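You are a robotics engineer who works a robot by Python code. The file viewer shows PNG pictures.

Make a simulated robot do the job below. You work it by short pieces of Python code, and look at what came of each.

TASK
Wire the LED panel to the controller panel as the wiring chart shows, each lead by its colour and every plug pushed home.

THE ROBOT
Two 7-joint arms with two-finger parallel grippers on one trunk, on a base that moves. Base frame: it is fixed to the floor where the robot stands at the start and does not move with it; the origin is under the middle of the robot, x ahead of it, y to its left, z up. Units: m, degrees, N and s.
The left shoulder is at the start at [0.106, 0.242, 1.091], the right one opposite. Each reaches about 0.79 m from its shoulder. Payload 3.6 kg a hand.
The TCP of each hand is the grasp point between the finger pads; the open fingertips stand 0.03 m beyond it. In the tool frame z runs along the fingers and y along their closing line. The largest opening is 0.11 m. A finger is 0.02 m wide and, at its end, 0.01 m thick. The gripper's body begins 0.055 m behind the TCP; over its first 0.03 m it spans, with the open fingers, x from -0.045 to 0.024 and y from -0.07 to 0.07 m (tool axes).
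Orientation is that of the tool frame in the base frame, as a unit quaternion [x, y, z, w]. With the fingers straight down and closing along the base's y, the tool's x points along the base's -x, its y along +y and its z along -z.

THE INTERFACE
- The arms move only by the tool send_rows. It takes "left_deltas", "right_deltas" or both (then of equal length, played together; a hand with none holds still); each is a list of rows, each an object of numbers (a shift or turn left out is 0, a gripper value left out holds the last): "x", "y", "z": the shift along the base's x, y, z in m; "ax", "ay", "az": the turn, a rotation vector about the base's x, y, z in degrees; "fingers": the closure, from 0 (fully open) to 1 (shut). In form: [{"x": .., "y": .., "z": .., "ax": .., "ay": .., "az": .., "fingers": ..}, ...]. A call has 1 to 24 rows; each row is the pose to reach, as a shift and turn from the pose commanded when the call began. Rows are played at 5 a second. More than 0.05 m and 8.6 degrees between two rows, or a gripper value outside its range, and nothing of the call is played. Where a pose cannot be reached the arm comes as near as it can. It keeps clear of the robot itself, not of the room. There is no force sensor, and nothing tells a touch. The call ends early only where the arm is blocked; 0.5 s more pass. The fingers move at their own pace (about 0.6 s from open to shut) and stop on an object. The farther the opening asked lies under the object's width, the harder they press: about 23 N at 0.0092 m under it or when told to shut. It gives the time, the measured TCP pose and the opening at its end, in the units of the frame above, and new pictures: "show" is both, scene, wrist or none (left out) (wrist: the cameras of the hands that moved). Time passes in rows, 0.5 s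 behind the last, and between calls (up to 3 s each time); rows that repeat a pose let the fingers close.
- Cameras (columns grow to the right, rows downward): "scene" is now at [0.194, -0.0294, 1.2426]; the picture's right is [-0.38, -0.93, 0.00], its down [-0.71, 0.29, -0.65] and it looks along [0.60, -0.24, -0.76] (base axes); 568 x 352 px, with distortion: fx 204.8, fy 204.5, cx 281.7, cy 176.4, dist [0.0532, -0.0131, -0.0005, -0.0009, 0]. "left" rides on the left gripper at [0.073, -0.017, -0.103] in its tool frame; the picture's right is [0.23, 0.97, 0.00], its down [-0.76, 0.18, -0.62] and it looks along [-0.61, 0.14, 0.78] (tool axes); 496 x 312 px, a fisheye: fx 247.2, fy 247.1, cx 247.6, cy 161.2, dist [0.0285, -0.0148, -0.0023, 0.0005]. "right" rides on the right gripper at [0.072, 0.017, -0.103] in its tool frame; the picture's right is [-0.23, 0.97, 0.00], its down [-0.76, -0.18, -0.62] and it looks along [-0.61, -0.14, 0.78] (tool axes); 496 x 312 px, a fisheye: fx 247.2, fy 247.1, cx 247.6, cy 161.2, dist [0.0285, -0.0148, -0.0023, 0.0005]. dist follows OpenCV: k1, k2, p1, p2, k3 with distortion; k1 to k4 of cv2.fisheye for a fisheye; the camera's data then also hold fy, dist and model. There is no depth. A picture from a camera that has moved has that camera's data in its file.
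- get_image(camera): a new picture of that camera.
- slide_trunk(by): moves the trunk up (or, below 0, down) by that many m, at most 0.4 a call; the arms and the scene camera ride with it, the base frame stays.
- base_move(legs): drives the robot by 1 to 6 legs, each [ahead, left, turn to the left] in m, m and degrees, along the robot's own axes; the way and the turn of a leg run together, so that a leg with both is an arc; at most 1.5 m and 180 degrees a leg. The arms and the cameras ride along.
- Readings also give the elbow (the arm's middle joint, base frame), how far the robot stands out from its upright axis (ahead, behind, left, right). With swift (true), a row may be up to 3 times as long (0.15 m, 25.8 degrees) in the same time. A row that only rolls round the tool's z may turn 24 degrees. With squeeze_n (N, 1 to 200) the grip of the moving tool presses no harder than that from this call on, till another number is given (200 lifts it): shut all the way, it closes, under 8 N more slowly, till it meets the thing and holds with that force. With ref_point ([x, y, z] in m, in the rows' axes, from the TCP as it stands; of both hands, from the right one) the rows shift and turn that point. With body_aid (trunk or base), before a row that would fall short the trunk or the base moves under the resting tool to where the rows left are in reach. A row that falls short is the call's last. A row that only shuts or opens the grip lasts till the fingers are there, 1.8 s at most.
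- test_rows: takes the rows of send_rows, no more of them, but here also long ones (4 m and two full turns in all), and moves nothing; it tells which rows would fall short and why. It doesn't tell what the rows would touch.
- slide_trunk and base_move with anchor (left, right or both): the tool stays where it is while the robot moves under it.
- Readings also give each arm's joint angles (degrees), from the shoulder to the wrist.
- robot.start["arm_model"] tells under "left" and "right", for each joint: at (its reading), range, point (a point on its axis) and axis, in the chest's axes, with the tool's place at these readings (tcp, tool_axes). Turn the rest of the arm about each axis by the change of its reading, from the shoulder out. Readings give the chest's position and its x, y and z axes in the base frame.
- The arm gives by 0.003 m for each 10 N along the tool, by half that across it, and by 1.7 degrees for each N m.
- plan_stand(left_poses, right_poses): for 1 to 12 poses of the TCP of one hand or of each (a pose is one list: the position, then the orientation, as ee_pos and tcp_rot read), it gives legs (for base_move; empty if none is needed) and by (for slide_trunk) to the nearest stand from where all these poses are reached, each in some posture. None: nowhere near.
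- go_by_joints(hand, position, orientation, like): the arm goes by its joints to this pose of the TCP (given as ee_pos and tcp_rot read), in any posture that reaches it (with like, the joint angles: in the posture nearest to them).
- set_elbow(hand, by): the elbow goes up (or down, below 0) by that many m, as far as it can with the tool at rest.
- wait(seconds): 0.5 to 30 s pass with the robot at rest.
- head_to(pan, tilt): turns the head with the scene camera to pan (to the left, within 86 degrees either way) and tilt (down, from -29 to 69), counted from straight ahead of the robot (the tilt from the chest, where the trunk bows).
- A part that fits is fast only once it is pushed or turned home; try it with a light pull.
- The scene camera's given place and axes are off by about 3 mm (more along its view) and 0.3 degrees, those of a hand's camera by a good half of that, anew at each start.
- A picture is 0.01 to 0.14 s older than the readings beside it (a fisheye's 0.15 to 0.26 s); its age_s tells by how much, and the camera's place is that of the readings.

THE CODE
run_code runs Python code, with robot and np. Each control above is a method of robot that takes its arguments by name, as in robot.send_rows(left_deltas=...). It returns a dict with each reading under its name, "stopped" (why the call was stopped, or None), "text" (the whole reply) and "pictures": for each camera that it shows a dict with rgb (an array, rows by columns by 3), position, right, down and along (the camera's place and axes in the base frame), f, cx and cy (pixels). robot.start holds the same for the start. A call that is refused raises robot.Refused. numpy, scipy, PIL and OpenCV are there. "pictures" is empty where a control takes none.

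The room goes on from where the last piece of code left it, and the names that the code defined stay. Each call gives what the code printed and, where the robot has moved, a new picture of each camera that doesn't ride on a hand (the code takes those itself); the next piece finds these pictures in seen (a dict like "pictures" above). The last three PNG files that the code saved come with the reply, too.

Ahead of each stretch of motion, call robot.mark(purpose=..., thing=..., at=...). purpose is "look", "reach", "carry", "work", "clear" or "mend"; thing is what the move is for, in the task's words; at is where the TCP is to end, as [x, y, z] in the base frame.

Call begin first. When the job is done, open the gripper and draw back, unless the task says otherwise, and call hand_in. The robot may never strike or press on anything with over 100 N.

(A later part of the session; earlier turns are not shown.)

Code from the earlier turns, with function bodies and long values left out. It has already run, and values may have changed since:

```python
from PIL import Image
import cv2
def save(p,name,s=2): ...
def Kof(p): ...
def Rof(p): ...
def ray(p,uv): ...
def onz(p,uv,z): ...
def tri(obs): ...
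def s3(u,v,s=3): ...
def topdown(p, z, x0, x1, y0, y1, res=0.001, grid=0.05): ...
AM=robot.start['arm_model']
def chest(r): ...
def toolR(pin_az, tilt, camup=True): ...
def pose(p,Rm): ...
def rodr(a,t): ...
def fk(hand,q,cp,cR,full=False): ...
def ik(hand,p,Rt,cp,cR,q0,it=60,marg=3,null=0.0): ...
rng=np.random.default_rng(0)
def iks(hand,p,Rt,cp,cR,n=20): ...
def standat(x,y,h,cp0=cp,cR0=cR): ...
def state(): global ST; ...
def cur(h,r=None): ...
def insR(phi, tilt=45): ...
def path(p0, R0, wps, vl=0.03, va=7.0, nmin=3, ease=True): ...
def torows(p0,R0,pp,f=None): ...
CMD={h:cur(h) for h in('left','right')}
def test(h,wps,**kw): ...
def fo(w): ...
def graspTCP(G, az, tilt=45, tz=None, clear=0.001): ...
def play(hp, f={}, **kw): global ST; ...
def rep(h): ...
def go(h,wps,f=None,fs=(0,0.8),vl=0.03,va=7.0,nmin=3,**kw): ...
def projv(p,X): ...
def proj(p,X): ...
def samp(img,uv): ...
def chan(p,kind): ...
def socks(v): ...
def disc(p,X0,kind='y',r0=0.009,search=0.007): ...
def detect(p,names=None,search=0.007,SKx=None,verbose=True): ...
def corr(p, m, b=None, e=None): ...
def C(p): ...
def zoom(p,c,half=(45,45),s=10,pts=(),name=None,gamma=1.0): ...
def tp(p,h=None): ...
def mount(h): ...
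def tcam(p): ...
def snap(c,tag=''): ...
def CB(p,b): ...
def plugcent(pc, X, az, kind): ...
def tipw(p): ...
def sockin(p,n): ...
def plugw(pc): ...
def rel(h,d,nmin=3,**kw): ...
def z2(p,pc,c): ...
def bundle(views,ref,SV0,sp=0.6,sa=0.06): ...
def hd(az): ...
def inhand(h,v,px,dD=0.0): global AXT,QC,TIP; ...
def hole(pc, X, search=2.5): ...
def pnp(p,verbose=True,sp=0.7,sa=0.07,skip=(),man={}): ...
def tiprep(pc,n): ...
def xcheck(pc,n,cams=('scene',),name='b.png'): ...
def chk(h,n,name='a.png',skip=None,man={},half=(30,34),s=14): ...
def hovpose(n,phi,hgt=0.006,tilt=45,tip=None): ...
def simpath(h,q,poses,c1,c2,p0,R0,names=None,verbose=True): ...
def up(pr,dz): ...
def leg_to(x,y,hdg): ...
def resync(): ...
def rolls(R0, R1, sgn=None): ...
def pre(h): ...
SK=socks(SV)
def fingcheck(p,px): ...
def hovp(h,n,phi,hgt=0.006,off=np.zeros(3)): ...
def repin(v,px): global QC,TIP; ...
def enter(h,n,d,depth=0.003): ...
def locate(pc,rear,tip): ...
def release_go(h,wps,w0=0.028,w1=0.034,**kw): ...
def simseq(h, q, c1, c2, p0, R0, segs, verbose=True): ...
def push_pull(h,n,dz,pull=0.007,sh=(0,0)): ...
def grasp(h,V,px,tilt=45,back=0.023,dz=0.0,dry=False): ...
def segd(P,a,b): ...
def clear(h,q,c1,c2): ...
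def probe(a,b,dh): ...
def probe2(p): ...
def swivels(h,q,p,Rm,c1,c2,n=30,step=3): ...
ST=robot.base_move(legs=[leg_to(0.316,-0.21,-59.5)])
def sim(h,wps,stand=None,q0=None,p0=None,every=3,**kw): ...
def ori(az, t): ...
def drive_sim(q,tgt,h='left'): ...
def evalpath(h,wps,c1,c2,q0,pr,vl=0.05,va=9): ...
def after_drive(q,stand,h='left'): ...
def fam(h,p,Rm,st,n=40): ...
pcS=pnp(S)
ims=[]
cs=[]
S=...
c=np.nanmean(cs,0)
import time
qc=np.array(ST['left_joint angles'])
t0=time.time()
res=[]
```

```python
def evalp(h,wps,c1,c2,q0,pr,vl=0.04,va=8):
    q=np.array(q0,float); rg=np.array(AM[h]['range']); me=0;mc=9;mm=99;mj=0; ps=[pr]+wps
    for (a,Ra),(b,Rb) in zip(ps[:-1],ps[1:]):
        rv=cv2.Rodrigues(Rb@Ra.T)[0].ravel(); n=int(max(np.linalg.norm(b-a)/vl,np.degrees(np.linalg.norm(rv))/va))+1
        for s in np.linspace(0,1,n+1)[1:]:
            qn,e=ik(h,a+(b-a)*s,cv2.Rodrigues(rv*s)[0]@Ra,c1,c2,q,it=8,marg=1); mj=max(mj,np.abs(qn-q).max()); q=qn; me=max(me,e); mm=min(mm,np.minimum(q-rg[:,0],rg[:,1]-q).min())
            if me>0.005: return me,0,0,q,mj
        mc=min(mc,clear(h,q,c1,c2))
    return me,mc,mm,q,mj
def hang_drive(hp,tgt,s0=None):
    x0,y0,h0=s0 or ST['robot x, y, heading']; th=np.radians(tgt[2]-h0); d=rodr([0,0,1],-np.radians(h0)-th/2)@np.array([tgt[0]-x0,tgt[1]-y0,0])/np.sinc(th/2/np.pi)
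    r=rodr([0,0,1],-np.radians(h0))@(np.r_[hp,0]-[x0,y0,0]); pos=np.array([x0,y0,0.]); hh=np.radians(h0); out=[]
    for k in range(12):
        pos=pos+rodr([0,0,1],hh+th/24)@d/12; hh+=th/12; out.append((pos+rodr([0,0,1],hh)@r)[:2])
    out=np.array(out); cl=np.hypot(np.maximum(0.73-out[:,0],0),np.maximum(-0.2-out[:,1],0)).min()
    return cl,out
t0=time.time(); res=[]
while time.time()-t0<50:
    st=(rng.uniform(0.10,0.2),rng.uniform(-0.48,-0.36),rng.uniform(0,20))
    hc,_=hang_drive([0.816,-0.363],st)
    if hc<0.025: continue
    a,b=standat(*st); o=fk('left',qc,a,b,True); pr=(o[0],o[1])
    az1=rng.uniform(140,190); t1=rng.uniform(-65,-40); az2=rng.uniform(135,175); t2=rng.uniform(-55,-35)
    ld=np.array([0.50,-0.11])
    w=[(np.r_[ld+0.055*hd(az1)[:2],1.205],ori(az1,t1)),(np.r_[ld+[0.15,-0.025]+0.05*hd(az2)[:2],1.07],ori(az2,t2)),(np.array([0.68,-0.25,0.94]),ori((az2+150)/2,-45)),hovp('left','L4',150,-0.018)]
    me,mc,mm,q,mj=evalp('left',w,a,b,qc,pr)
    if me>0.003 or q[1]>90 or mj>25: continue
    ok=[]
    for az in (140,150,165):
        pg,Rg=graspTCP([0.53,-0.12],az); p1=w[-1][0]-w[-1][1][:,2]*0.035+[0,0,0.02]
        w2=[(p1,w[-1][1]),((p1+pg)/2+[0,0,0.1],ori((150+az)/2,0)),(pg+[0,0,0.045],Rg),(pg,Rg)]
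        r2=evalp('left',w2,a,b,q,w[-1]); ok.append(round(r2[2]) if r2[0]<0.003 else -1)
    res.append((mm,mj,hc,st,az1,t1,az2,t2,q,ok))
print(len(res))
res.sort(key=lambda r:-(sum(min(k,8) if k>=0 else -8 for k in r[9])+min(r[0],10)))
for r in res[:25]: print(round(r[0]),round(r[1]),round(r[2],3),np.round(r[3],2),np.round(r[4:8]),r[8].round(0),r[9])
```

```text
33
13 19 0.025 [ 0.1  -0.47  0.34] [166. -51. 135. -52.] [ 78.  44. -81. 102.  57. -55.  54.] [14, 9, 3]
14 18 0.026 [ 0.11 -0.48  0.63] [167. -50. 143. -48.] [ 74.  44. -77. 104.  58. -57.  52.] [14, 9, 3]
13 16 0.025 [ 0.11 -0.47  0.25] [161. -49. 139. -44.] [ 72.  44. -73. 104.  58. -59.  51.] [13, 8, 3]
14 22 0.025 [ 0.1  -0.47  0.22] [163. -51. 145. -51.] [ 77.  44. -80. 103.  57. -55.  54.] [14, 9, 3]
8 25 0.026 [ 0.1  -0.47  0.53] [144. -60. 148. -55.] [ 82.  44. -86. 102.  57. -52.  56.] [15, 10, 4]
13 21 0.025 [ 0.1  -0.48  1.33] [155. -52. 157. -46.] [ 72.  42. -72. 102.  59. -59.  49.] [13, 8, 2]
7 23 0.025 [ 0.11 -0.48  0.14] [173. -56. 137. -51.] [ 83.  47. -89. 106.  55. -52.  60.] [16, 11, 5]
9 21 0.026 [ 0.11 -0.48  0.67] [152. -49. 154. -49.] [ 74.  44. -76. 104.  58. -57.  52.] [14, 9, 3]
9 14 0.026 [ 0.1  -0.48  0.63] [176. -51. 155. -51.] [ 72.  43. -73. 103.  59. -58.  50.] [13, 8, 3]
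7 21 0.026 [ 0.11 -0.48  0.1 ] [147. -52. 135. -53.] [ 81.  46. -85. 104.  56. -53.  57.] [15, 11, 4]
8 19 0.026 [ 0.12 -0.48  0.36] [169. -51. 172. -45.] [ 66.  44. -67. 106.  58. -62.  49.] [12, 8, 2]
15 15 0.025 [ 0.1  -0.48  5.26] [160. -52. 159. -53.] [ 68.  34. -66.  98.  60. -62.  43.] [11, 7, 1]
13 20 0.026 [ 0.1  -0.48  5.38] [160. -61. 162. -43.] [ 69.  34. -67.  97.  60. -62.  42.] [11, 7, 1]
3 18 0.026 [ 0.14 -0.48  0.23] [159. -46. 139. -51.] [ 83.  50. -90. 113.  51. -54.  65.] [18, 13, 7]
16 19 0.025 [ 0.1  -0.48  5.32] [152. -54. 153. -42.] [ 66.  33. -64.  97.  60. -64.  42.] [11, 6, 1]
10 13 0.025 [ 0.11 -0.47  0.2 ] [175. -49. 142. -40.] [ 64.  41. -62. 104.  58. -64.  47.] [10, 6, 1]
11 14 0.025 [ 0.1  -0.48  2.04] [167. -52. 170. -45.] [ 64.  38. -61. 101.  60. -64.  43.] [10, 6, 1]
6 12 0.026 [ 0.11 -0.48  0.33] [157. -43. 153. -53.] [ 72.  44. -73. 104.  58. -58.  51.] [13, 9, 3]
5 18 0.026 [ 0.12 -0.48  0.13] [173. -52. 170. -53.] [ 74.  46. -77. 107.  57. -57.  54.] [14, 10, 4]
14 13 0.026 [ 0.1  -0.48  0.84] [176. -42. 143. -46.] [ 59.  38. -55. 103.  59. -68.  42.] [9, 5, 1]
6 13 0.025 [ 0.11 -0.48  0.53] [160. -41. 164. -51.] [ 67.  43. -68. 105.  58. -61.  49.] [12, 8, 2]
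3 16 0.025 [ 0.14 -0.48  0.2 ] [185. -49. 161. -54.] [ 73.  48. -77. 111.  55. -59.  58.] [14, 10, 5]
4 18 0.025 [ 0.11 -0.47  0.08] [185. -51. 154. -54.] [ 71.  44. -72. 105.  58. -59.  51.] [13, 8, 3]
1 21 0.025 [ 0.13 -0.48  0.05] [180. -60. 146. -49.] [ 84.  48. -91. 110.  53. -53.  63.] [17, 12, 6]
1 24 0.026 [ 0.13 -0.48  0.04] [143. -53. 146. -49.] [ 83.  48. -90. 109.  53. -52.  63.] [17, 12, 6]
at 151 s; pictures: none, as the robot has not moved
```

```python
st=(0.125,-0.48,0.5); print(hang_drive([0.816,-0.363],st)[1].round(3)); drive_sim(qc,st)
p0=after_drive(qc,st); print(p0[0])
ld=np.array([0.50,-0.11])
def landw(ld,name='L4',phi=150,az1=165,az2=148,zt=1.205):
    return [(np.r_[ld+0.055*hd(az1)[:2],zt],ori(az1,-52)),(np.r_[ld+[0.15,-0.025]+0.05*hd(az2)[:2],1.07],ori(az2,-47)),(np.array([0.68,-0.25,0.94]),ori((az2+phi)/2,-45)),(hovp('left',name,phi,0.04)[0],insR(phi)),hovp('left',name,phi,0.007)]
w=landw(ld); q2=sim('left',w,stand=st,q0=qc,p0=p0,every=2)
for az in (130,150,170):
    pg,Rg=graspTCP([0.53,-0.12],az); p1=w[-1][0]-w[-1][1][:,2]*0.035
    w2=[(p1,w[-1][1]),((p1+pg)/2+[0,0,0.1],ori((150+az)/2,0)),(pg+[0,0,0.045],Rg),(pg,Rg)]
    print(az); q3=sim('left',w2,stand=st,q0=q2,p0=w[-1],every=5)
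    w3=[(pg+[0,0,0.06],Rg),(np.array([0.58,-0.26,0.98]),ori(az-10,5)),(np.array([0.635,-0.40,1.05]),ori(130,-25)),(np.array([0.70,-0.50,1.04]),ori(125,-40)),(np.array([0.67,-0.45,0.96]),ori(125,-45)),hovp('left','C7',125,0.007)]
    q4=sim('left',w3,stand=st,q0=q3,p0=w2[-1],every=9)
```

```text
[[ 0.802 -0.332]
 [ 0.785 -0.302]
 [ 0.765 -0.273]
 [ 0.743 -0.247]
 [ 0.719 -0.222]
 [ 0.693 -0.2  ]
 [ 0.665 -0.18 ]
 [ 0.635 -0.162]
 [ 0.604 -0.148]
 [ 0.572 -0.136]
 [ 0.539 -0.127]
 [ 0.505 -0.121]]
[ 0.256 -0.246] -48 [ 0.74 -0.25  1.28] [0.71 0.07 1.13] 0.114 gap 0.184
[ 0.206 -0.292] -36 [ 0.68 -0.19  1.28] [0.58 0.11 1.13] 0.218 gap 0.238
[ 0.166 -0.349] -24 [ 0.61 -0.15  1.28] [0.45 0.13 1.13] 0.313 gap 0.282
[ 0.138 -0.412] -12 [ 0.53 -0.13  1.28] [0.32 0.11 1.13] 0.368 gap 0.313
[ 0.125 -0.48 ] 1 [ 0.45 -0.12  1.28] [0.19 0.07 1.13] 0.432 gap 0.331
[ 0.4487 -0.1215  1.2774]
1 0.0002 [ 105.  102.  -22.  130.  147. -103.   60.] elb [0.17 0.07 1.12] wr [ 0.29 -0.07  1.34] tcp [ 0.45 -0.11  1.25] cl 0.416
3 0.0 [109. 109. -35. 132. 149. -99.  49.] elb [0.14 0.06 1.11] wr [ 0.3  -0.05  1.31] tcp [ 0.45 -0.1   1.2 ] cl 0.391
5 0.0 [112. 109. -49. 134. 141. -90.  39.] elb [0.14 0.06 1.1 ] wr [ 0.34 -0.05  1.28] tcp [ 0.48 -0.1   1.16] cl 0.344
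7 0.0 [110. 103. -60. 130. 131. -82.  30.] elb [0.18 0.07 1.1 ] wr [ 0.41 -0.04  1.25] tcp [ 0.54 -0.1   1.12] cl 0.278
9 0.0 [106.  95. -67. 123. 125. -75.  22.] elb [0.23 0.08 1.1 ] wr [ 0.47 -0.04  1.22] tcp [ 0.59 -0.11  1.09] cl 0.215
11 0.0 [103.  90. -71. 121. 119. -69.  18.] elb [0.25 0.08 1.1 ] wr [ 0.5  -0.04  1.18] tcp [ 0.62 -0.12  1.05] cl 0.171
13 0.0 [100.  85. -74. 123. 107. -63.  25.] elb [0.28 0.07 1.09] wr [ 0.53 -0.08  1.15] tcp [ 0.64 -0.15  1.01] cl 0.136
15 0.0 [ 96.  77. -78. 124.  93. -60.  36.] elb [0.33 0.06 1.08] wr [ 0.54 -0.13  1.11] tcp [ 0.66 -0.2   0.98] cl 0.104
17 0.0 [ 93.  67. -81. 123.  81. -60.  47.] elb [0.37 0.04 1.07] wr [ 0.56 -0.18  1.08] tcp [ 0.68 -0.25  0.94] cl 0.08
19 0.0 [ 91.  56. -82. 117.  72. -61.  55.] elb [0.42 0.01 1.05] wr [ 0.59 -0.23  1.05] tcp [ 0.7  -0.3   0.91] cl 0.068
21 0.0 [ 87.  49. -84. 112.  64. -60.  59.] elb [ 0.44 -0.02  1.03] wr [ 0.6  -0.26  1.01] tcp [ 0.72 -0.33  0.88] cl 0.049
23 0.0002 [ 83.  48. -85. 110.  59. -57.  59.] elb [ 0.44 -0.02  1.01] wr [ 0.6  -0.26  0.98] tcp [ 0.72 -0.33  0.84] cl 0.037
min clear 0.037 max err 0.0002
130
4 0.0 [ 99.  55. -88. 117.  97. -80.  52.] elb [0.43 0.   1.08] wr [ 0.59 -0.23  1.07] tcp [ 0.66 -0.28  0.9 ] cl 0.088
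9 0.0 [ 114.   53. -100.  110.  135. -115.   52.] elb [ 0.43 -0.    1.12] wr [ 0.62 -0.22  1.11] tcp [ 0.6  -0.2   0.92] cl 0.111
14 0.0 [ 111.   47. -120.  106.  142. -134.   57.] elb [ 0.46 -0.02  1.1 ] wr [ 0.62 -0.23  0.98] tcp [ 0.54 -0.13  0.84] cl 0.089
17 0.0002 [ 101.   43. -119.   99.  136. -131.   55.] elb [ 0.47 -0.04  1.06] wr [ 0.63 -0.23  0.91] tcp [ 0.54 -0.13  0.78] cl 0.059
min clear 0.043 max err 0.0002
8 0.0 [ 120.   49.  -97.  116.  145. -122.   49.] elb [ 0.45 -0.02  1.15] wr [ 0.59 -0.27  1.16] tcp [ 0.58 -0.25  0.97] cl 0.152
17 0.0 [108.  24. -76.  98. 108. -85.  47.] elb [ 0.52 -0.14  1.12] wr [ 0.62 -0.4   1.2 ] tcp [ 0.69 -0.49  1.04] cl 0.219
26 0.0 [ 76.  53. -76. 125.  73. -57.  34.] elb [ 0.42 -0.    1.  ] wr [ 0.54 -0.26  1.  ] tcp [ 0.62 -0.37  0.87] cl 0.116
28 0.0002 [ 72.  57. -77. 127.  70. -53.  31.] elb [0.39 0.01 0.99] wr [ 0.53 -0.24  0.98] tcp [ 0.61 -0.35  0.84] cl 0.107
min clear 0.065 max err 0.0002
150
4 0.0 [ 99.  55. -87. 117.  96. -81.  58.] elb [0.43 0.   1.08] wr [ 0.59 -0.24  1.07] tcp [ 0.66 -0.28  0.9 ] cl 0.091
9 0.0 [ 114.   54.  -99.  108.  136. -115.   62.] elb [ 0.43 -0.    1.12] wr [ 0.63 -0.22  1.11] tcp [ 0.6  -0.2   0.92] cl 0.116
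14 0.0 [ 109.   48. -119.   97.  151. -133.   65.] elb [ 0.45 -0.02  1.1 ] wr [ 0.65 -0.19  0.98] tcp [ 0.54 -0.13  0.84] cl 0.085
17 0.0002 [ 100.   44. -117.   90.  145. -130.   61.] elb [ 0.47 -0.04  1.06] wr [ 0.66 -0.19  0.91] tcp [ 0.54 -0.13  0.78] cl 0.05
min clear 0.043 max err 0.0002
8 0.0 [ 121.   49.  -99.  114.  147. -120.   65.] elb [ 0.44 -0.02  1.15] wr [ 0.6  -0.26  1.16] tcp [ 0.58 -0.25  0.97] cl 0.16
17 0.0 [107.  23. -74.  98. 108. -87.  47.] elb [ 0.52 -0.14  1.12] wr [ 0.62 -0.4   1.2 ] tcp [ 0.69 -0.48  1.04] cl 0.219
26 0.0 [ 73.  52. -73. 125.  74. -59.  33.] elb [ 0.41 -0.01  0.99] wr [ 0.54 -0.26  1.  ] tcp [ 0.62 -0.37  0.87] cl 0.116
28 0.0002 [ 69.  57. -74. 127.  71. -54.  30.] elb [0.39 0.01 0.99] wr [ 0.53 -0.24  0.98] tcp [ 0.61 -0.35  0.84] cl 0.107
min clear 0.055 max err 0.0002
170
4 0.0 [ 99.  55. -87. 118.  95. -82.  63.] elb [0.43 0.   1.07] wr [ 0.59 -0.24  1.07] tcp [ 0.66 -0.28  0.9 ] cl 0.093
9 0.0 [ 113.   54.  -99.  107.  137. -114.   71.] elb [0.43 0.   1.12] wr [ 0.63 -0.21  1.11] tcp [ 0.61 -0.2   0.92] cl 0.124
14 0.0 [ 108.   52. -116.   91.  158. -131.   73.] elb [ 0.44 -0.01  1.09] wr [ 0.67 -0.15  0.98] tcp [ 0.54 -0.12  0.84] cl 0.071
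17 0.0002 [  98.   47. -115.   83.  153. -127.   68.] elb [ 0.46 -0.02  1.06] wr [ 0.68 -0.15  0.91] tcp [ 0.54 -0.12  0.78] cl 0.033
min clear 0.033 max err 0.0002
8 0.0 [ 122.   50. -101.  113.  148. -118.   82.] elb [ 0.44 -0.01  1.15] wr [ 0.61 -0.25  1.15] tcp [ 0.57 -0.24  0.97] cl 0.172
17 0.0 [108.  27. -73. 102. 112. -92.  51.] elb [ 0.52 -0.12  1.12] wr [ 0.61 -0.38  1.21] tcp [ 0.67 -0.46  1.05] cl 0.212
26 0.0 [ 75.  48. -70. 123.  77. -64.  36.] elb [ 0.43 -0.02  0.99] wr [ 0.56 -0.28  1.02] tcp [ 0.63 -0.39  0.88] cl 0.126
29 0.0002 [ 67.  57. -71. 127.  71. -56.  29.] elb [0.39 0.01 0.98] wr [ 0.53 -0.24  0.98] tcp [ 0.61 -0.35  0.84] cl 0.107
min clear 0.038 max err 0.0002
at 151 s; pictures: none, as the robot has not moved
```

```python
robot.mark(purpose="carry",thing="green lead to the front of the panels",at=[0.449,-0.121,1.278])
ST=robot.base_move(legs=[leg_to(*st)]); print(ST['text'][:600]); resync()
S=snap('scene'); save(S,'a.png',3)
print(CMD['left'][0],ST['left_joint angles'])
w=landw(ld); test('left',w)
```

```text
t: 154.0
left_ee_pos: [0.4607, -0.1236, 1.2788]
left_tcp_rot: [0.099, 0.838, -0.063, 0.533]
left_opening: 0.009
left_joint angles: [86.4, 98.2, 1.8, 129.2, 143.4, -103.6, 66.2]
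left_elbow: [0.2094, 0.0775, 1.1336]
right_ee_pos: [0.4844, -0.7483, 0.9494]
right_tcp_rot: [-0.686, 0.706, 0.124, 0.126]
right_opening: 0.0404
right_joint angles: [66.6, 79.6, -41.6, 136.2, 138.2, -103.7, -2.1]
right_elbow: [0.2908, -1.0232, 1.0652]
trunk travel left (down, up): [-0.21, 0.553]
robot x, y, heading: [0.1238, -0.4708, -1.6]
stands out: [0.423, 0.305, 0.622, 0.616]
chest position: [0.2122, -0.4738, 1.097]

[ 0.4604 -0.124   1.2785] [86.4, 98.2, 1.8, 129.2, 143.4, -103.6, 66.2]
24 rows: every row is in reach
at 155 s; pictures: scene, a.png
```

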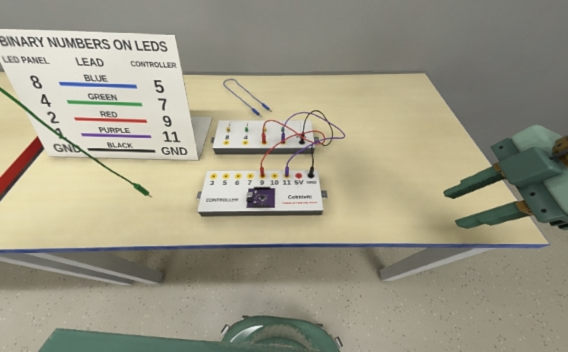

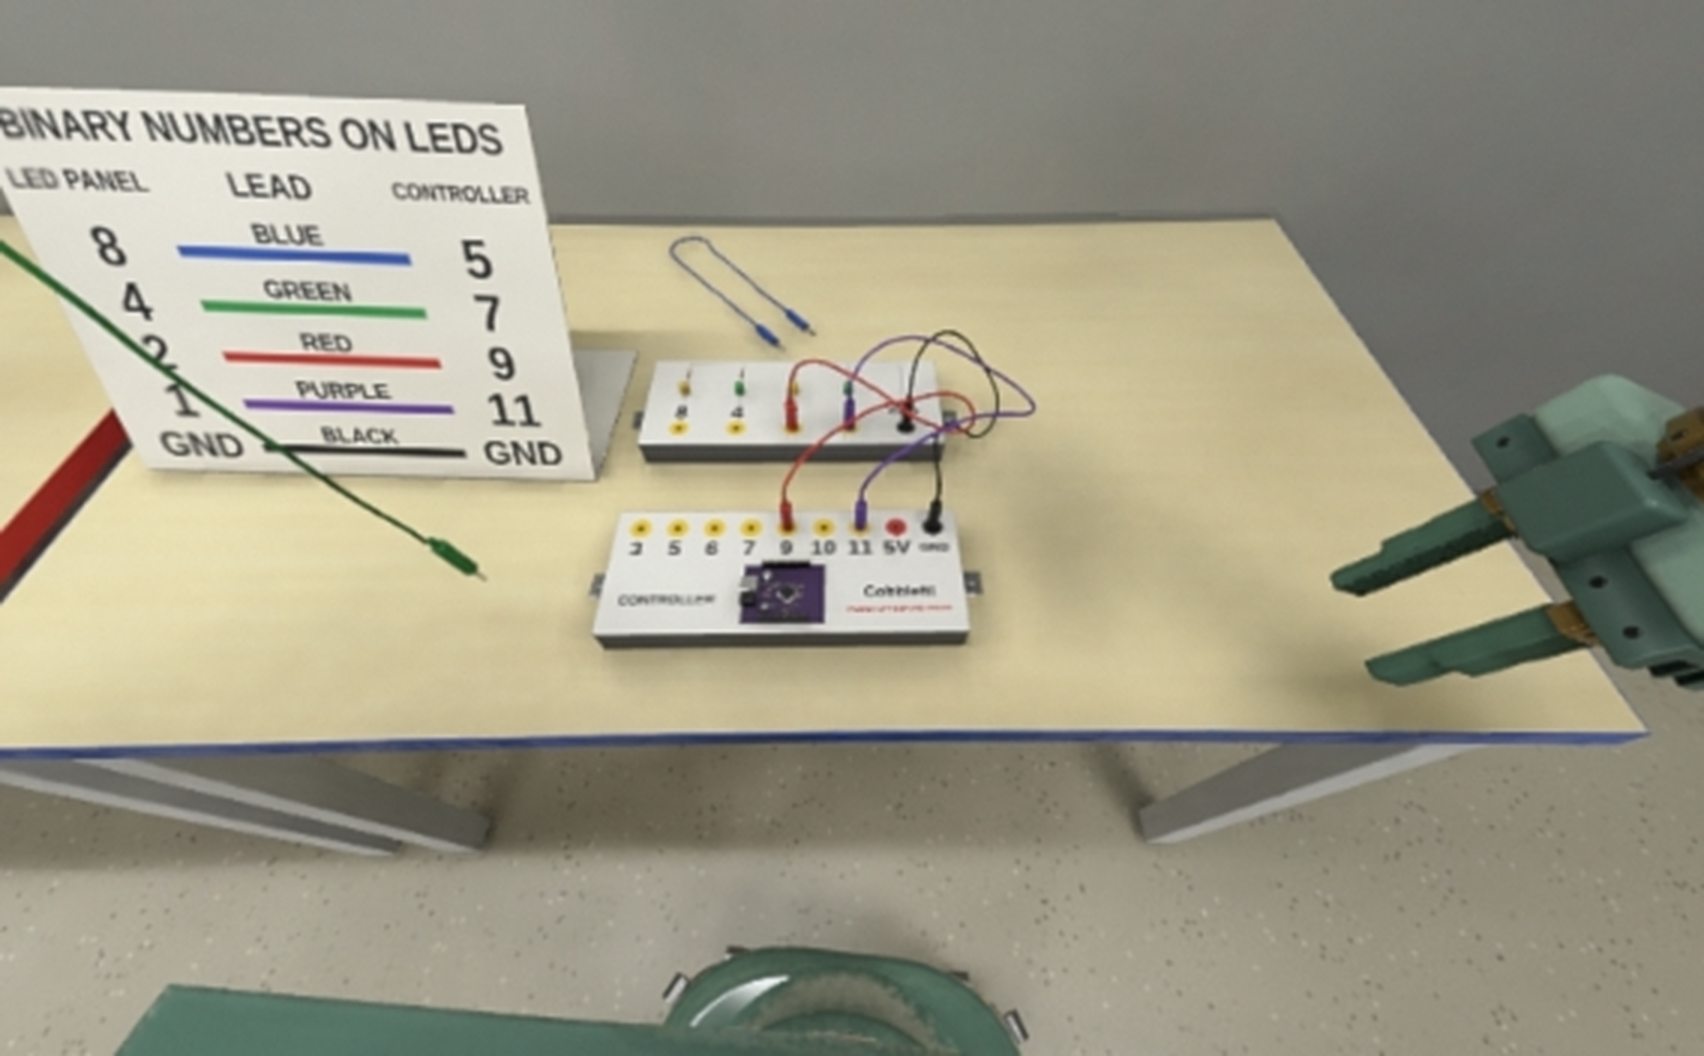

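```python
S=snap('scene'); pcS=pnp(S)
print(onz(pcS,[s3(455,557)],0.86))
ld=np.array([0.51,-0.11]); w=landw(ld)
q2=sim('left',w,every=6)
if q2[1]<90:
    robot.mark(purpose="carry",thing="green plug to LED panel socket 4",at=[float(x) for x in w[-1][0]])
    go('left',w,vl=0.03)
    v,pc,d=chk('left','L4'); save(v,'b.png',3); S=snap('scene'); zoom(S,(220,160),(110,70),7,(),'c.png',0.9)
```

```text
pnp [-0.04  0.08  0.04 -0.01 -0.    0.01] sd [0.48 0.49 0.53] C3(0.0,0.0) C5(-0.0,0.0) C6(-0.0,0.0) C7(-0.0,-0.0) C10(-0.0,-0.0) C5V(0.0,-0.0) L8(0.1,-0.0) L4(0.0,0.0)
[ 0.533  -0.1892  0.86  ]
5 0.0 [113. 110. -49. 134. 141. -91.  41.] elb [0.16 0.07 1.1 ] wr [ 0.35 -0.05  1.28] tcp [ 0.49 -0.1   1.16] cl 0.338
11 0.0 [104.  92. -72. 121. 118. -69.  19.] elb [0.26 0.08 1.1 ] wr [ 0.51 -0.04  1.18] tcp [ 0.63 -0.12  1.05] cl 0.165
17 0.0 [ 94.  69. -82. 125.  80. -60.  49.] elb [0.38 0.05 1.07] wr [ 0.56 -0.18  1.08] tcp [ 0.68 -0.25  0.94] cl 0.08
23 0.0002 [ 83.  50. -86. 112.  57. -57.  62.] elb [ 0.45 -0.02  1.02] wr [ 0.6  -0.26  0.98] tcp [ 0.72 -0.33  0.84] cl 0.037
min clear 0.037 max err 0.0003
left t 164.1 pos [ 0.7177 -0.3292  0.8439] err mm [-1.6 -1.   0.3] rot err [-0.15  0.25 -0.07] open 0.009 q [80.4, 50.1, -82.0, 112.2, 58.2, -58.7, 60.6] elbow [0.4457, -0.0176, 1.0059] chest [0.2116, -0.4742, 1.096]
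left cam-tcp [ 0.7183 -0.3287  0.8449] minus cmd mm [-0.9 -0.6  1.3] [-0.13  0.14 -0.25]
pnp [-0.63 -0.8  -1.29 -0.01  0.03 -0.02] sd [0.8  0.2  0.57] L8(-0.0,0.1) L8h(-0.0,-0.6)
tip-sock [-1.72 -1.73  6.95] depth -0.86 lat -2.29 axis [-0.003 -0.012 -1.   ]
at 164 s; pictures: scene, a.png, b.png, c.png
```

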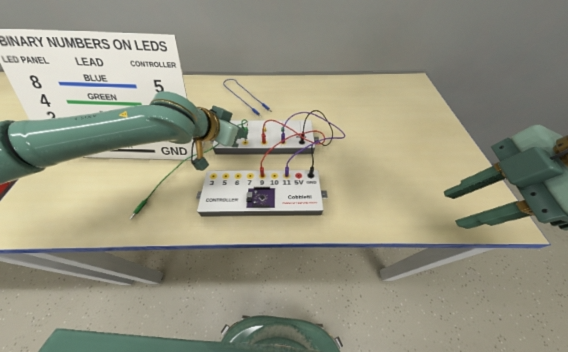

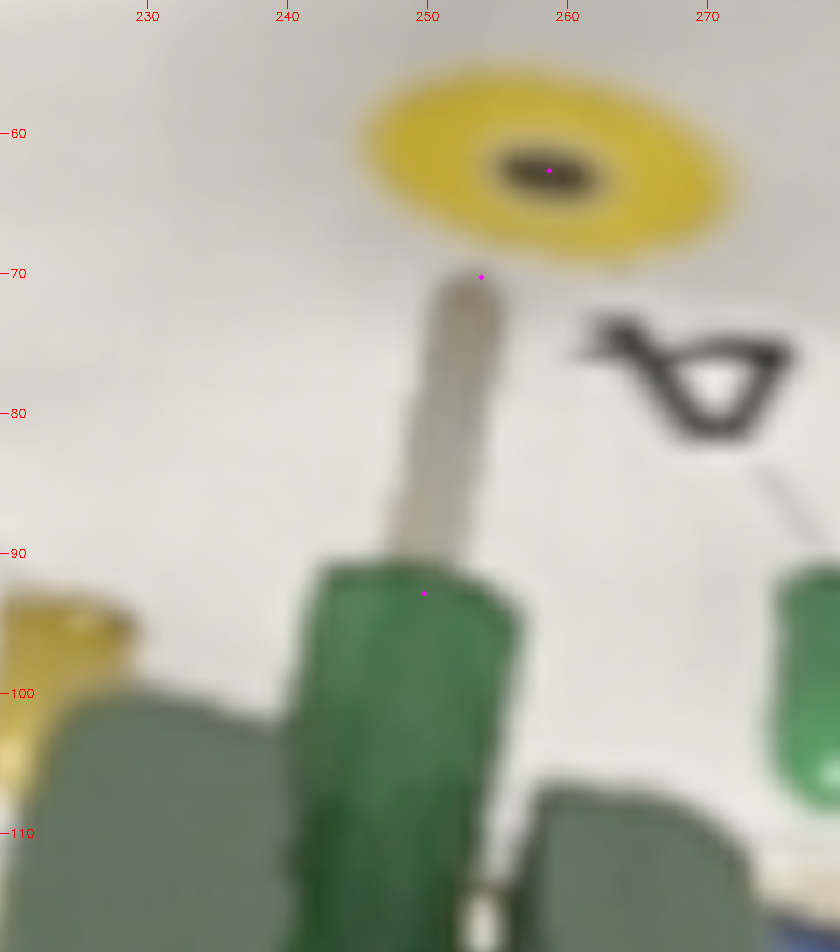

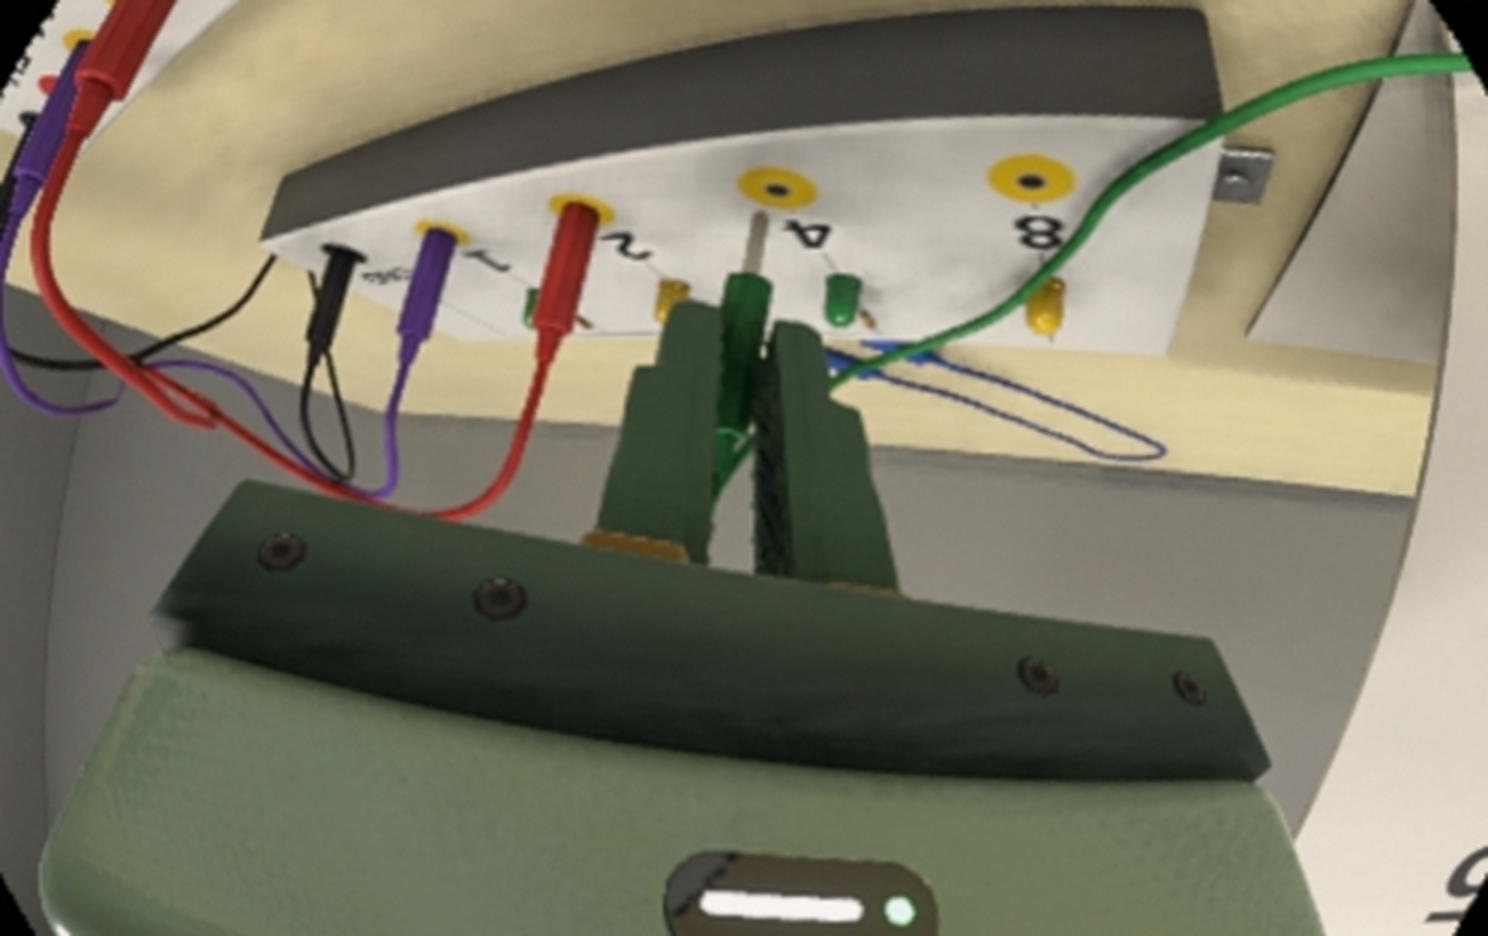

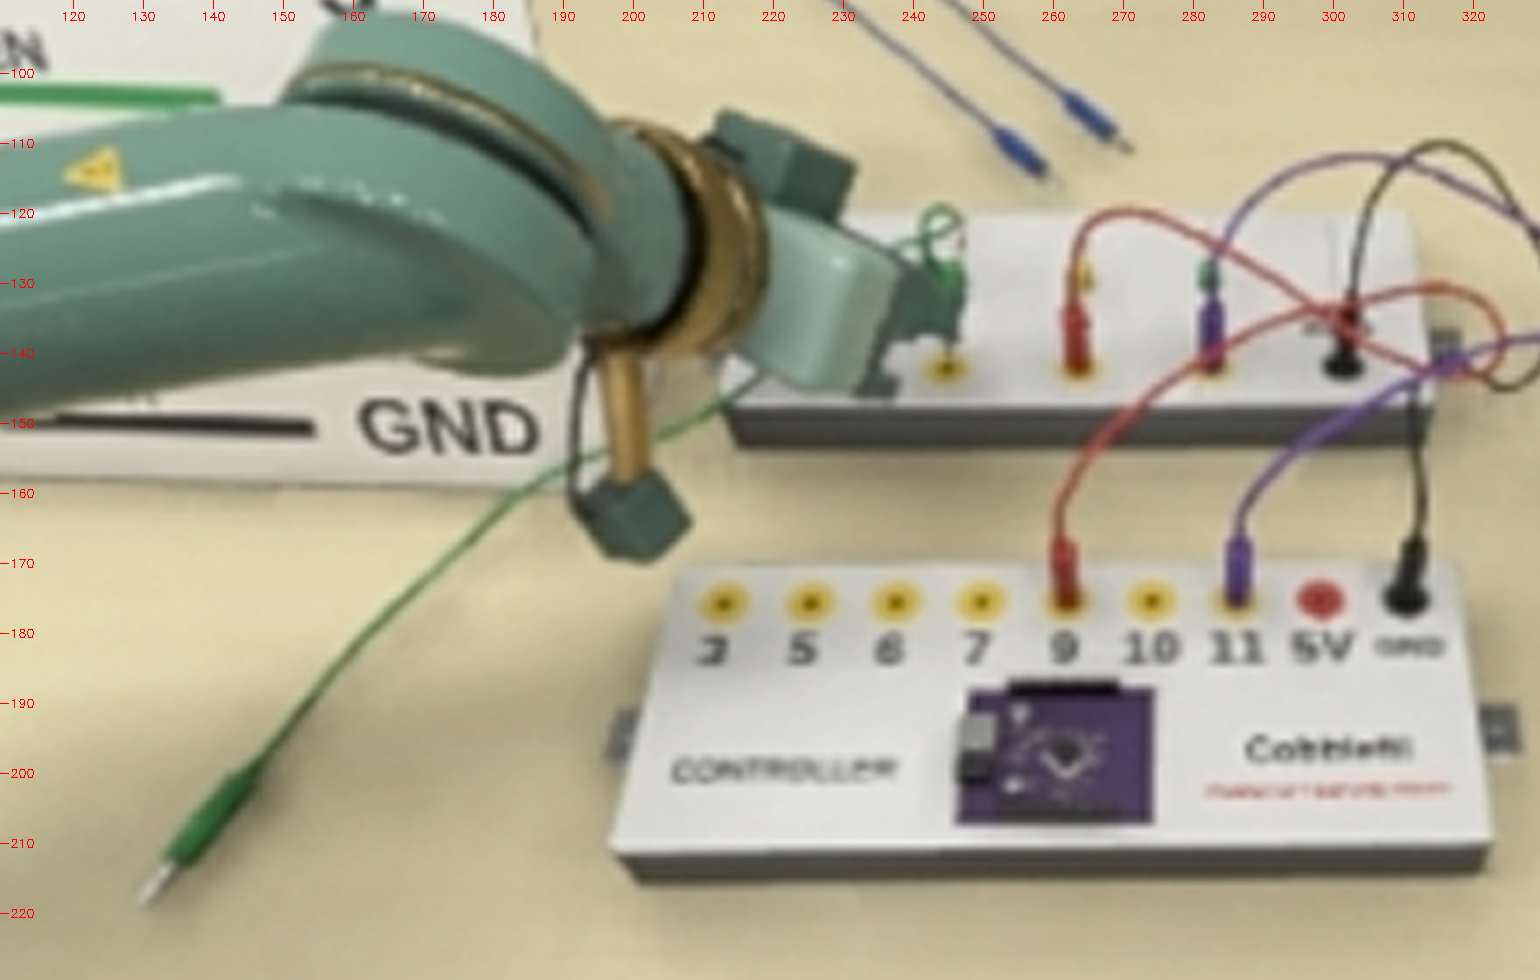

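```python
repin(v,[(253.15,70.3),(249.5,92.9),(241.8,144)])
v,pc,d=chk('left','L4',skip=()); xcheck(pc,'L4')
```

```text
left cam-tcp [ 0.7183 -0.3288  0.8449] minus cmd mm [-0.9 -0.6  1.3] [-0.13  0.14 -0.25]
pnp [-0.34 -0.81 -1.48 -0.02  0.02 -0.01] sd [0.26 0.2  0.24] L8(-0.0,0.0) L4(0.0,0.1) L8h(-0.0,-0.6) L4h(-0.1,-0.3)
tip-sock [-1.58 -2.19  6.86] depth -0.53 lat -2.65 axis [-0.006 -0.021 -1.   ]
at 164 s; pictures: a.png, b.png
```

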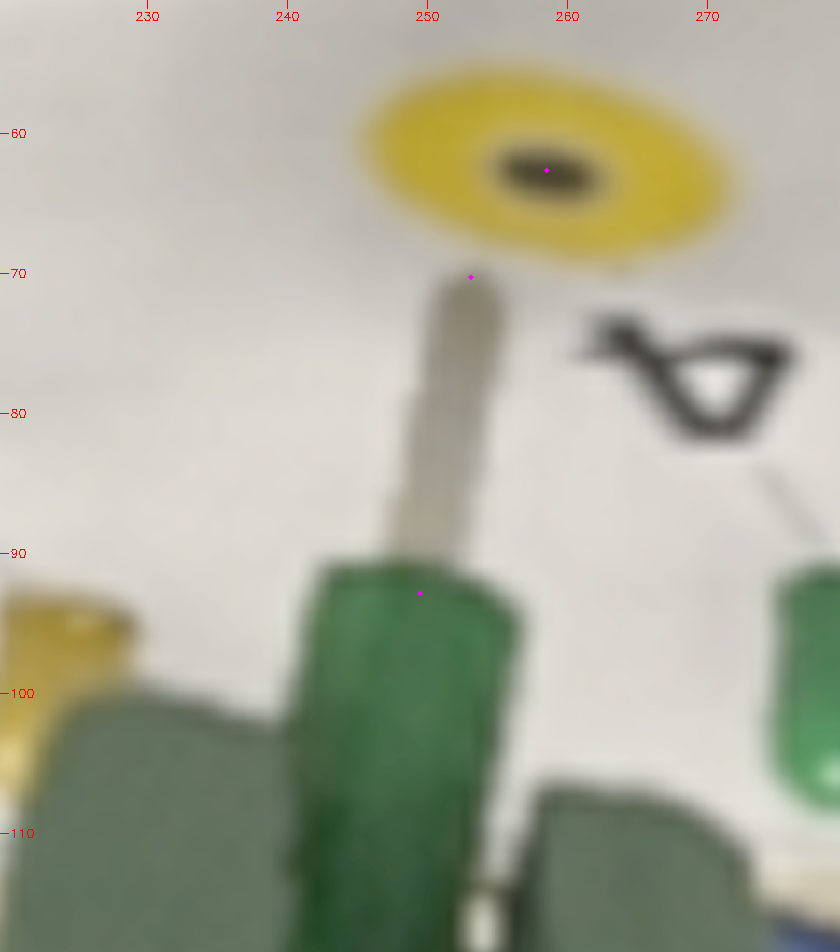

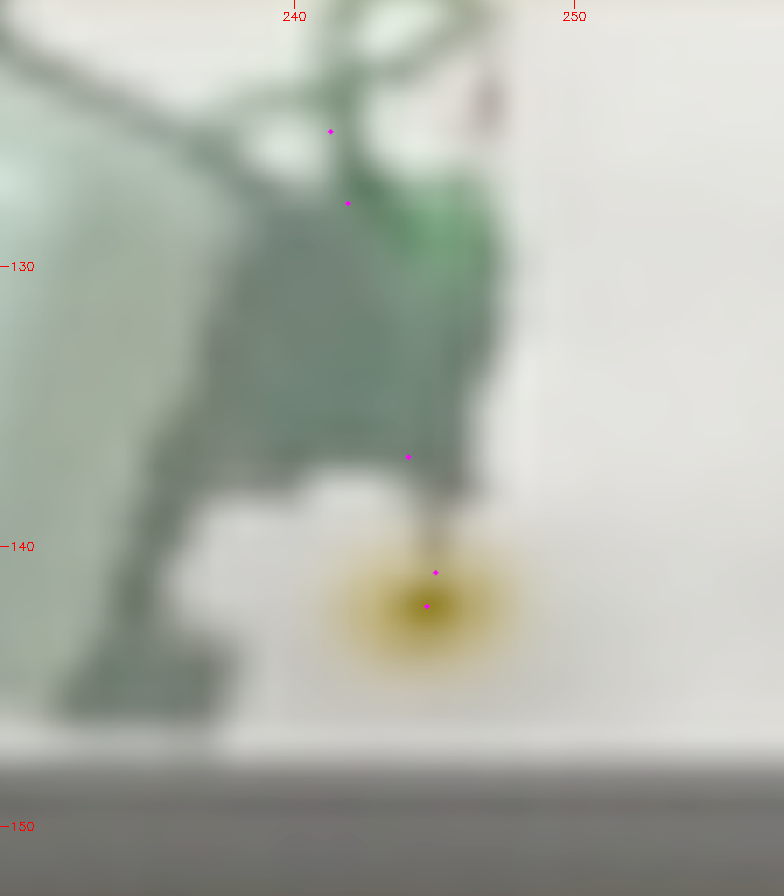

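```python
def avg(c,n=8):
    xs=[snap(c) if c=='scene' else dict(robot.get_image(camera=c)['pictures'][c],cam=c) for i in range(n)]; x=dict(xs[-1]); x['rgb']=np.mean([k['rgb'] for k in xs],0).round().astype('u1'); return x
def overlay(pc,v,n,name='b.png',half=(14,16),s=28):
    x=avg('scene'); px=pnp(x,skip=(n,),verbose=True); W=plugw(pc)
    im=x['rgb'].astype(float); im=np.clip(im+1.5*(im-cv2.GaussianBlur(im,(0,0),1.0)),0,255).astype('u1'); x2=dict(x); x2['rgb']=im
    c=proj(px,W[1]); a=zoom(x2,c,half,s,(),gamma=.6); b=a.copy(); u0=int(round(c[0]-half[0]));v0=int(round(c[1]-half[1]))
    def pl(P,col,cl=True): 
        uv=(projv(px,np.array(P))-[u0-.5,v0-.5])*s; cv2.polylines(b,[uv.round().astype(np.int32)],cl,col,1,cv2.LINE_AA)
    tp_,Rt=tcam(v); tp_=tp_+(pc['position']-C(v)['position'])
    for sy in(1,-1):
        pl([tp_+Rt@[xx,sy*yy,0.03] for xx,yy in((-.01,.005),(.01,.005),(.01,.015),(-.01,.015))],(255,0,0))
        for xx,yy in((.01,.005),(.01,.015),(-.01,.005),(-.01,.015)): pl([tp_+Rt@[xx,sy*yy,0.03],tp_+Rt@[xx,sy*yy,0.01]],(255,0,0),False)
    an=np.linspace(0,2*np.pi,20); ring=np.c_[np.cos(an),np.sin(an),0*an]
    pl(W[1]+ring*0.005,(0,0,255)); pl(W[2]+ring*0.005,(0,0,255)); pl(W[0]+ring*0.002,(255,0,255)); pl(W[1]+ring*0.002,(255,0,255)); pl(SK[n]+ring*0.002,(0,255,255))
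    Image.fromarray(np.hstack([a,b])).save(name)
overlay(pc,v,'L4')
```

```text
pnp [ 0.08  0.01 -0.02 -0.   -0.   -0.  ] sd [0.51 0.49 0.54] C3(0.0,-0.0) C5(0.0,0.0) C6(-0.0,0.0) C7(-0.0,0.0) C10(-0.0,-0.0) C5V(0.0,-0.0)
at 164 s; pictures: b.png
```

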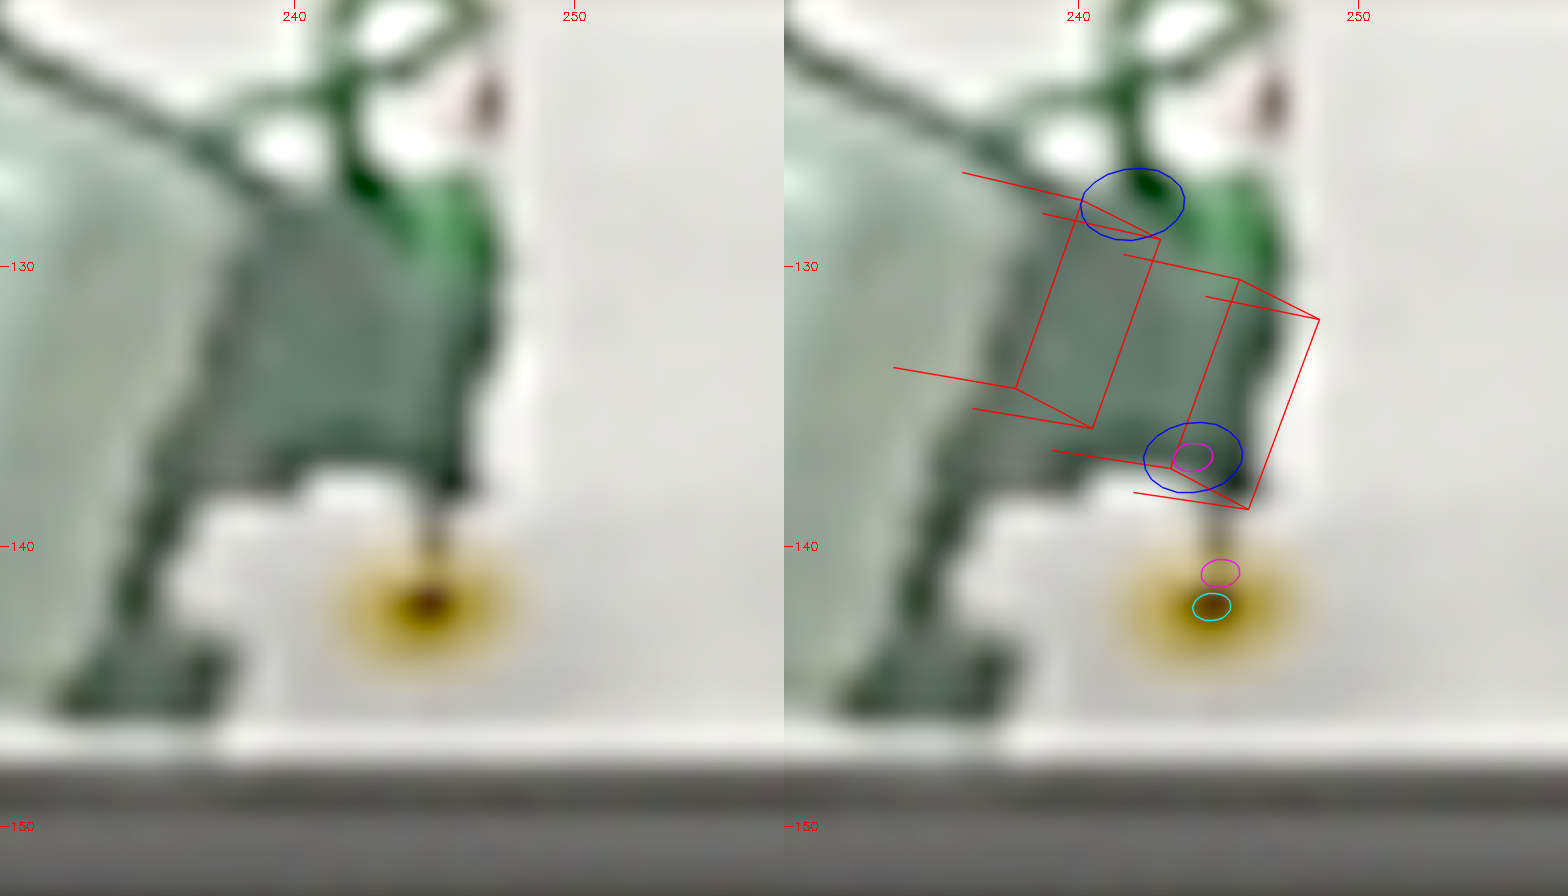

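```python
v,pc,d=enter('left','L4',d,0.004)
```

```text
left t 165.2 pos [ 0.7201 -0.3266  0.832 ] err mm [-0.7 -0.6 -0.8] rot err [-0.25  0.12 -0.23] open 0.0089 q [78.9, 50.0, -82.1, 111.0, 56.6, -56.9, 59.7] elbow [0.4475, -0.0156, 1.0037] chest [0.2115, -0.4742, 1.096]
left cam-tcp [ 0.7204 -0.3268  0.8323] minus cmd mm [-0.5 -0.8 -0.5] [-0.27  0.11 -0.18]
pnp [-0.44  0.47  0.69 -0.58  0.02  0.02] sd [0.3  0.22 0.25] L8(0.0,0.1) C5Vh(-0.0,0.1) L8h(-0.0,-0.7)
tip-sock [ 0.46  0.28 -2.96] depth 0.3 lat 0.44 axis [-0.005 -0.033 -0.999]
at 165 s; pictures: scene, a.png
```

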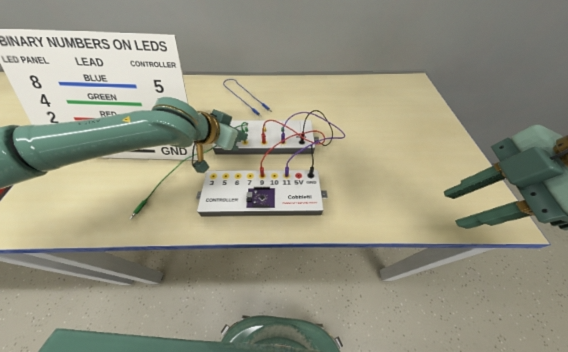

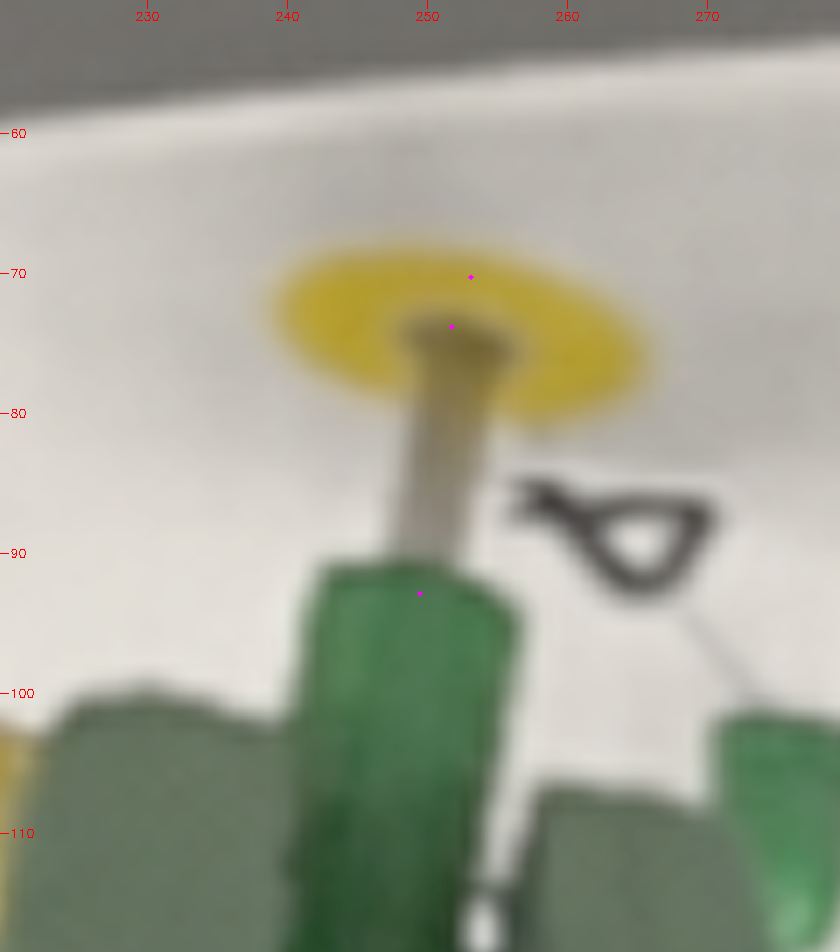

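```python
CS=[k for k in SK if k[0]=='C']
v,pc,d=chk('left','L4',skip=tuple(CS)+('L4',))
_pnp0=pnp
def pnp(p,verbose=True,sp=0.7,sa=0.07,skip=(),man={}):
    skip=set(skip)
    if p['cam']!='scene':
        pc=C(p)
        for n in SK:
            r=SK[n]-pc['position']
            if r@pc['along']/np.linalg.norm(r)<np.cos(np.radians(55)): skip.add(n)
    return _pnp0(p,verbose,sp,sa,skip,man)
if -0.007<d[2]<-0.003 and np.hypot(d[0],d[1])<0.0012:
    vb=push_pull('left','L4',0.0225+d[2],pull=0.0065)
```

```text
left cam-tcp [ 0.7204 -0.3268  0.8322] minus cmd mm [-0.5 -0.8 -0.5] [-0.27  0.12 -0.18]
pnp [ 0.16 -0.24  0.31 -0.   -0.01 -0.01] sd [0.63 0.19 0.4 ] L8(0.0,0.1) L8h(-0.0,-0.7)
tip-sock [ 1.07  0.29 -3.89] depth 0.86 lat 0.71 axis [-0.005 -0.023 -1.   ]
left t 166.6 pos [ 0.7192 -0.3259  0.8199] err mm [-1.6  0.1  5.8] rot err [-0.29 -0.25 -0.08] open 0.0089 q [78.0, 49.6, -83.4, 109.9, 53.5, -54.6, 60.2] elbow [0.4442, -0.017, 0.9967] chest [0.2107, -0.4738, 1.0962]
left cam-tcp [ 0.7189 -0.3259  0.8193] minus cmd mm [-1.9  0.   5.1] [-0.3  -0.22 -0.31]
pnp [ 0.03 -1.    0.15 -0.01 -0.   -0.02] sd [0.64 0.19 0.34] L8(0.0,0.1) L8h(-0.1,-0.9)
tip-sock [ -0.27   0.23 -16.92] depth -0.34 lat 0.09 axis [ 0.001 -0.024 -1.   ]
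left t 167.5 pos [ 0.7196 -0.326   0.8202] err mm [-1.2 -0.  -0.4] rot err [-0.28  0.24 -0.39] open 0.0089 q [78.4, 49.7, -83.4, 109.9, 54.6, -55.0, 59.9] elbow [0.4479, -0.019, 1.0004] chest [0.2105, -0.4736, 1.0963]
left cam-tcp [ 0.7196 -0.3254  0.8195] minus cmd mm [-1.2  0.6 -1.2] [-0.2   0.27 -0.4 ]
pnp [-0.06 -1.61 -0.03 -0.01  0.   -0.02] sd [0.64 0.19 0.34] L8(0.0,0.1) L8h(-0.1,-0.9)
tip-sock [ -0.11   0.24 -17.1 ] depth -0.21 lat 0.17 axis [-0.008 -0.022 -1.   ]
rise in the pull, mm 0.26
at 168 s; pictures: scene, a.png
```

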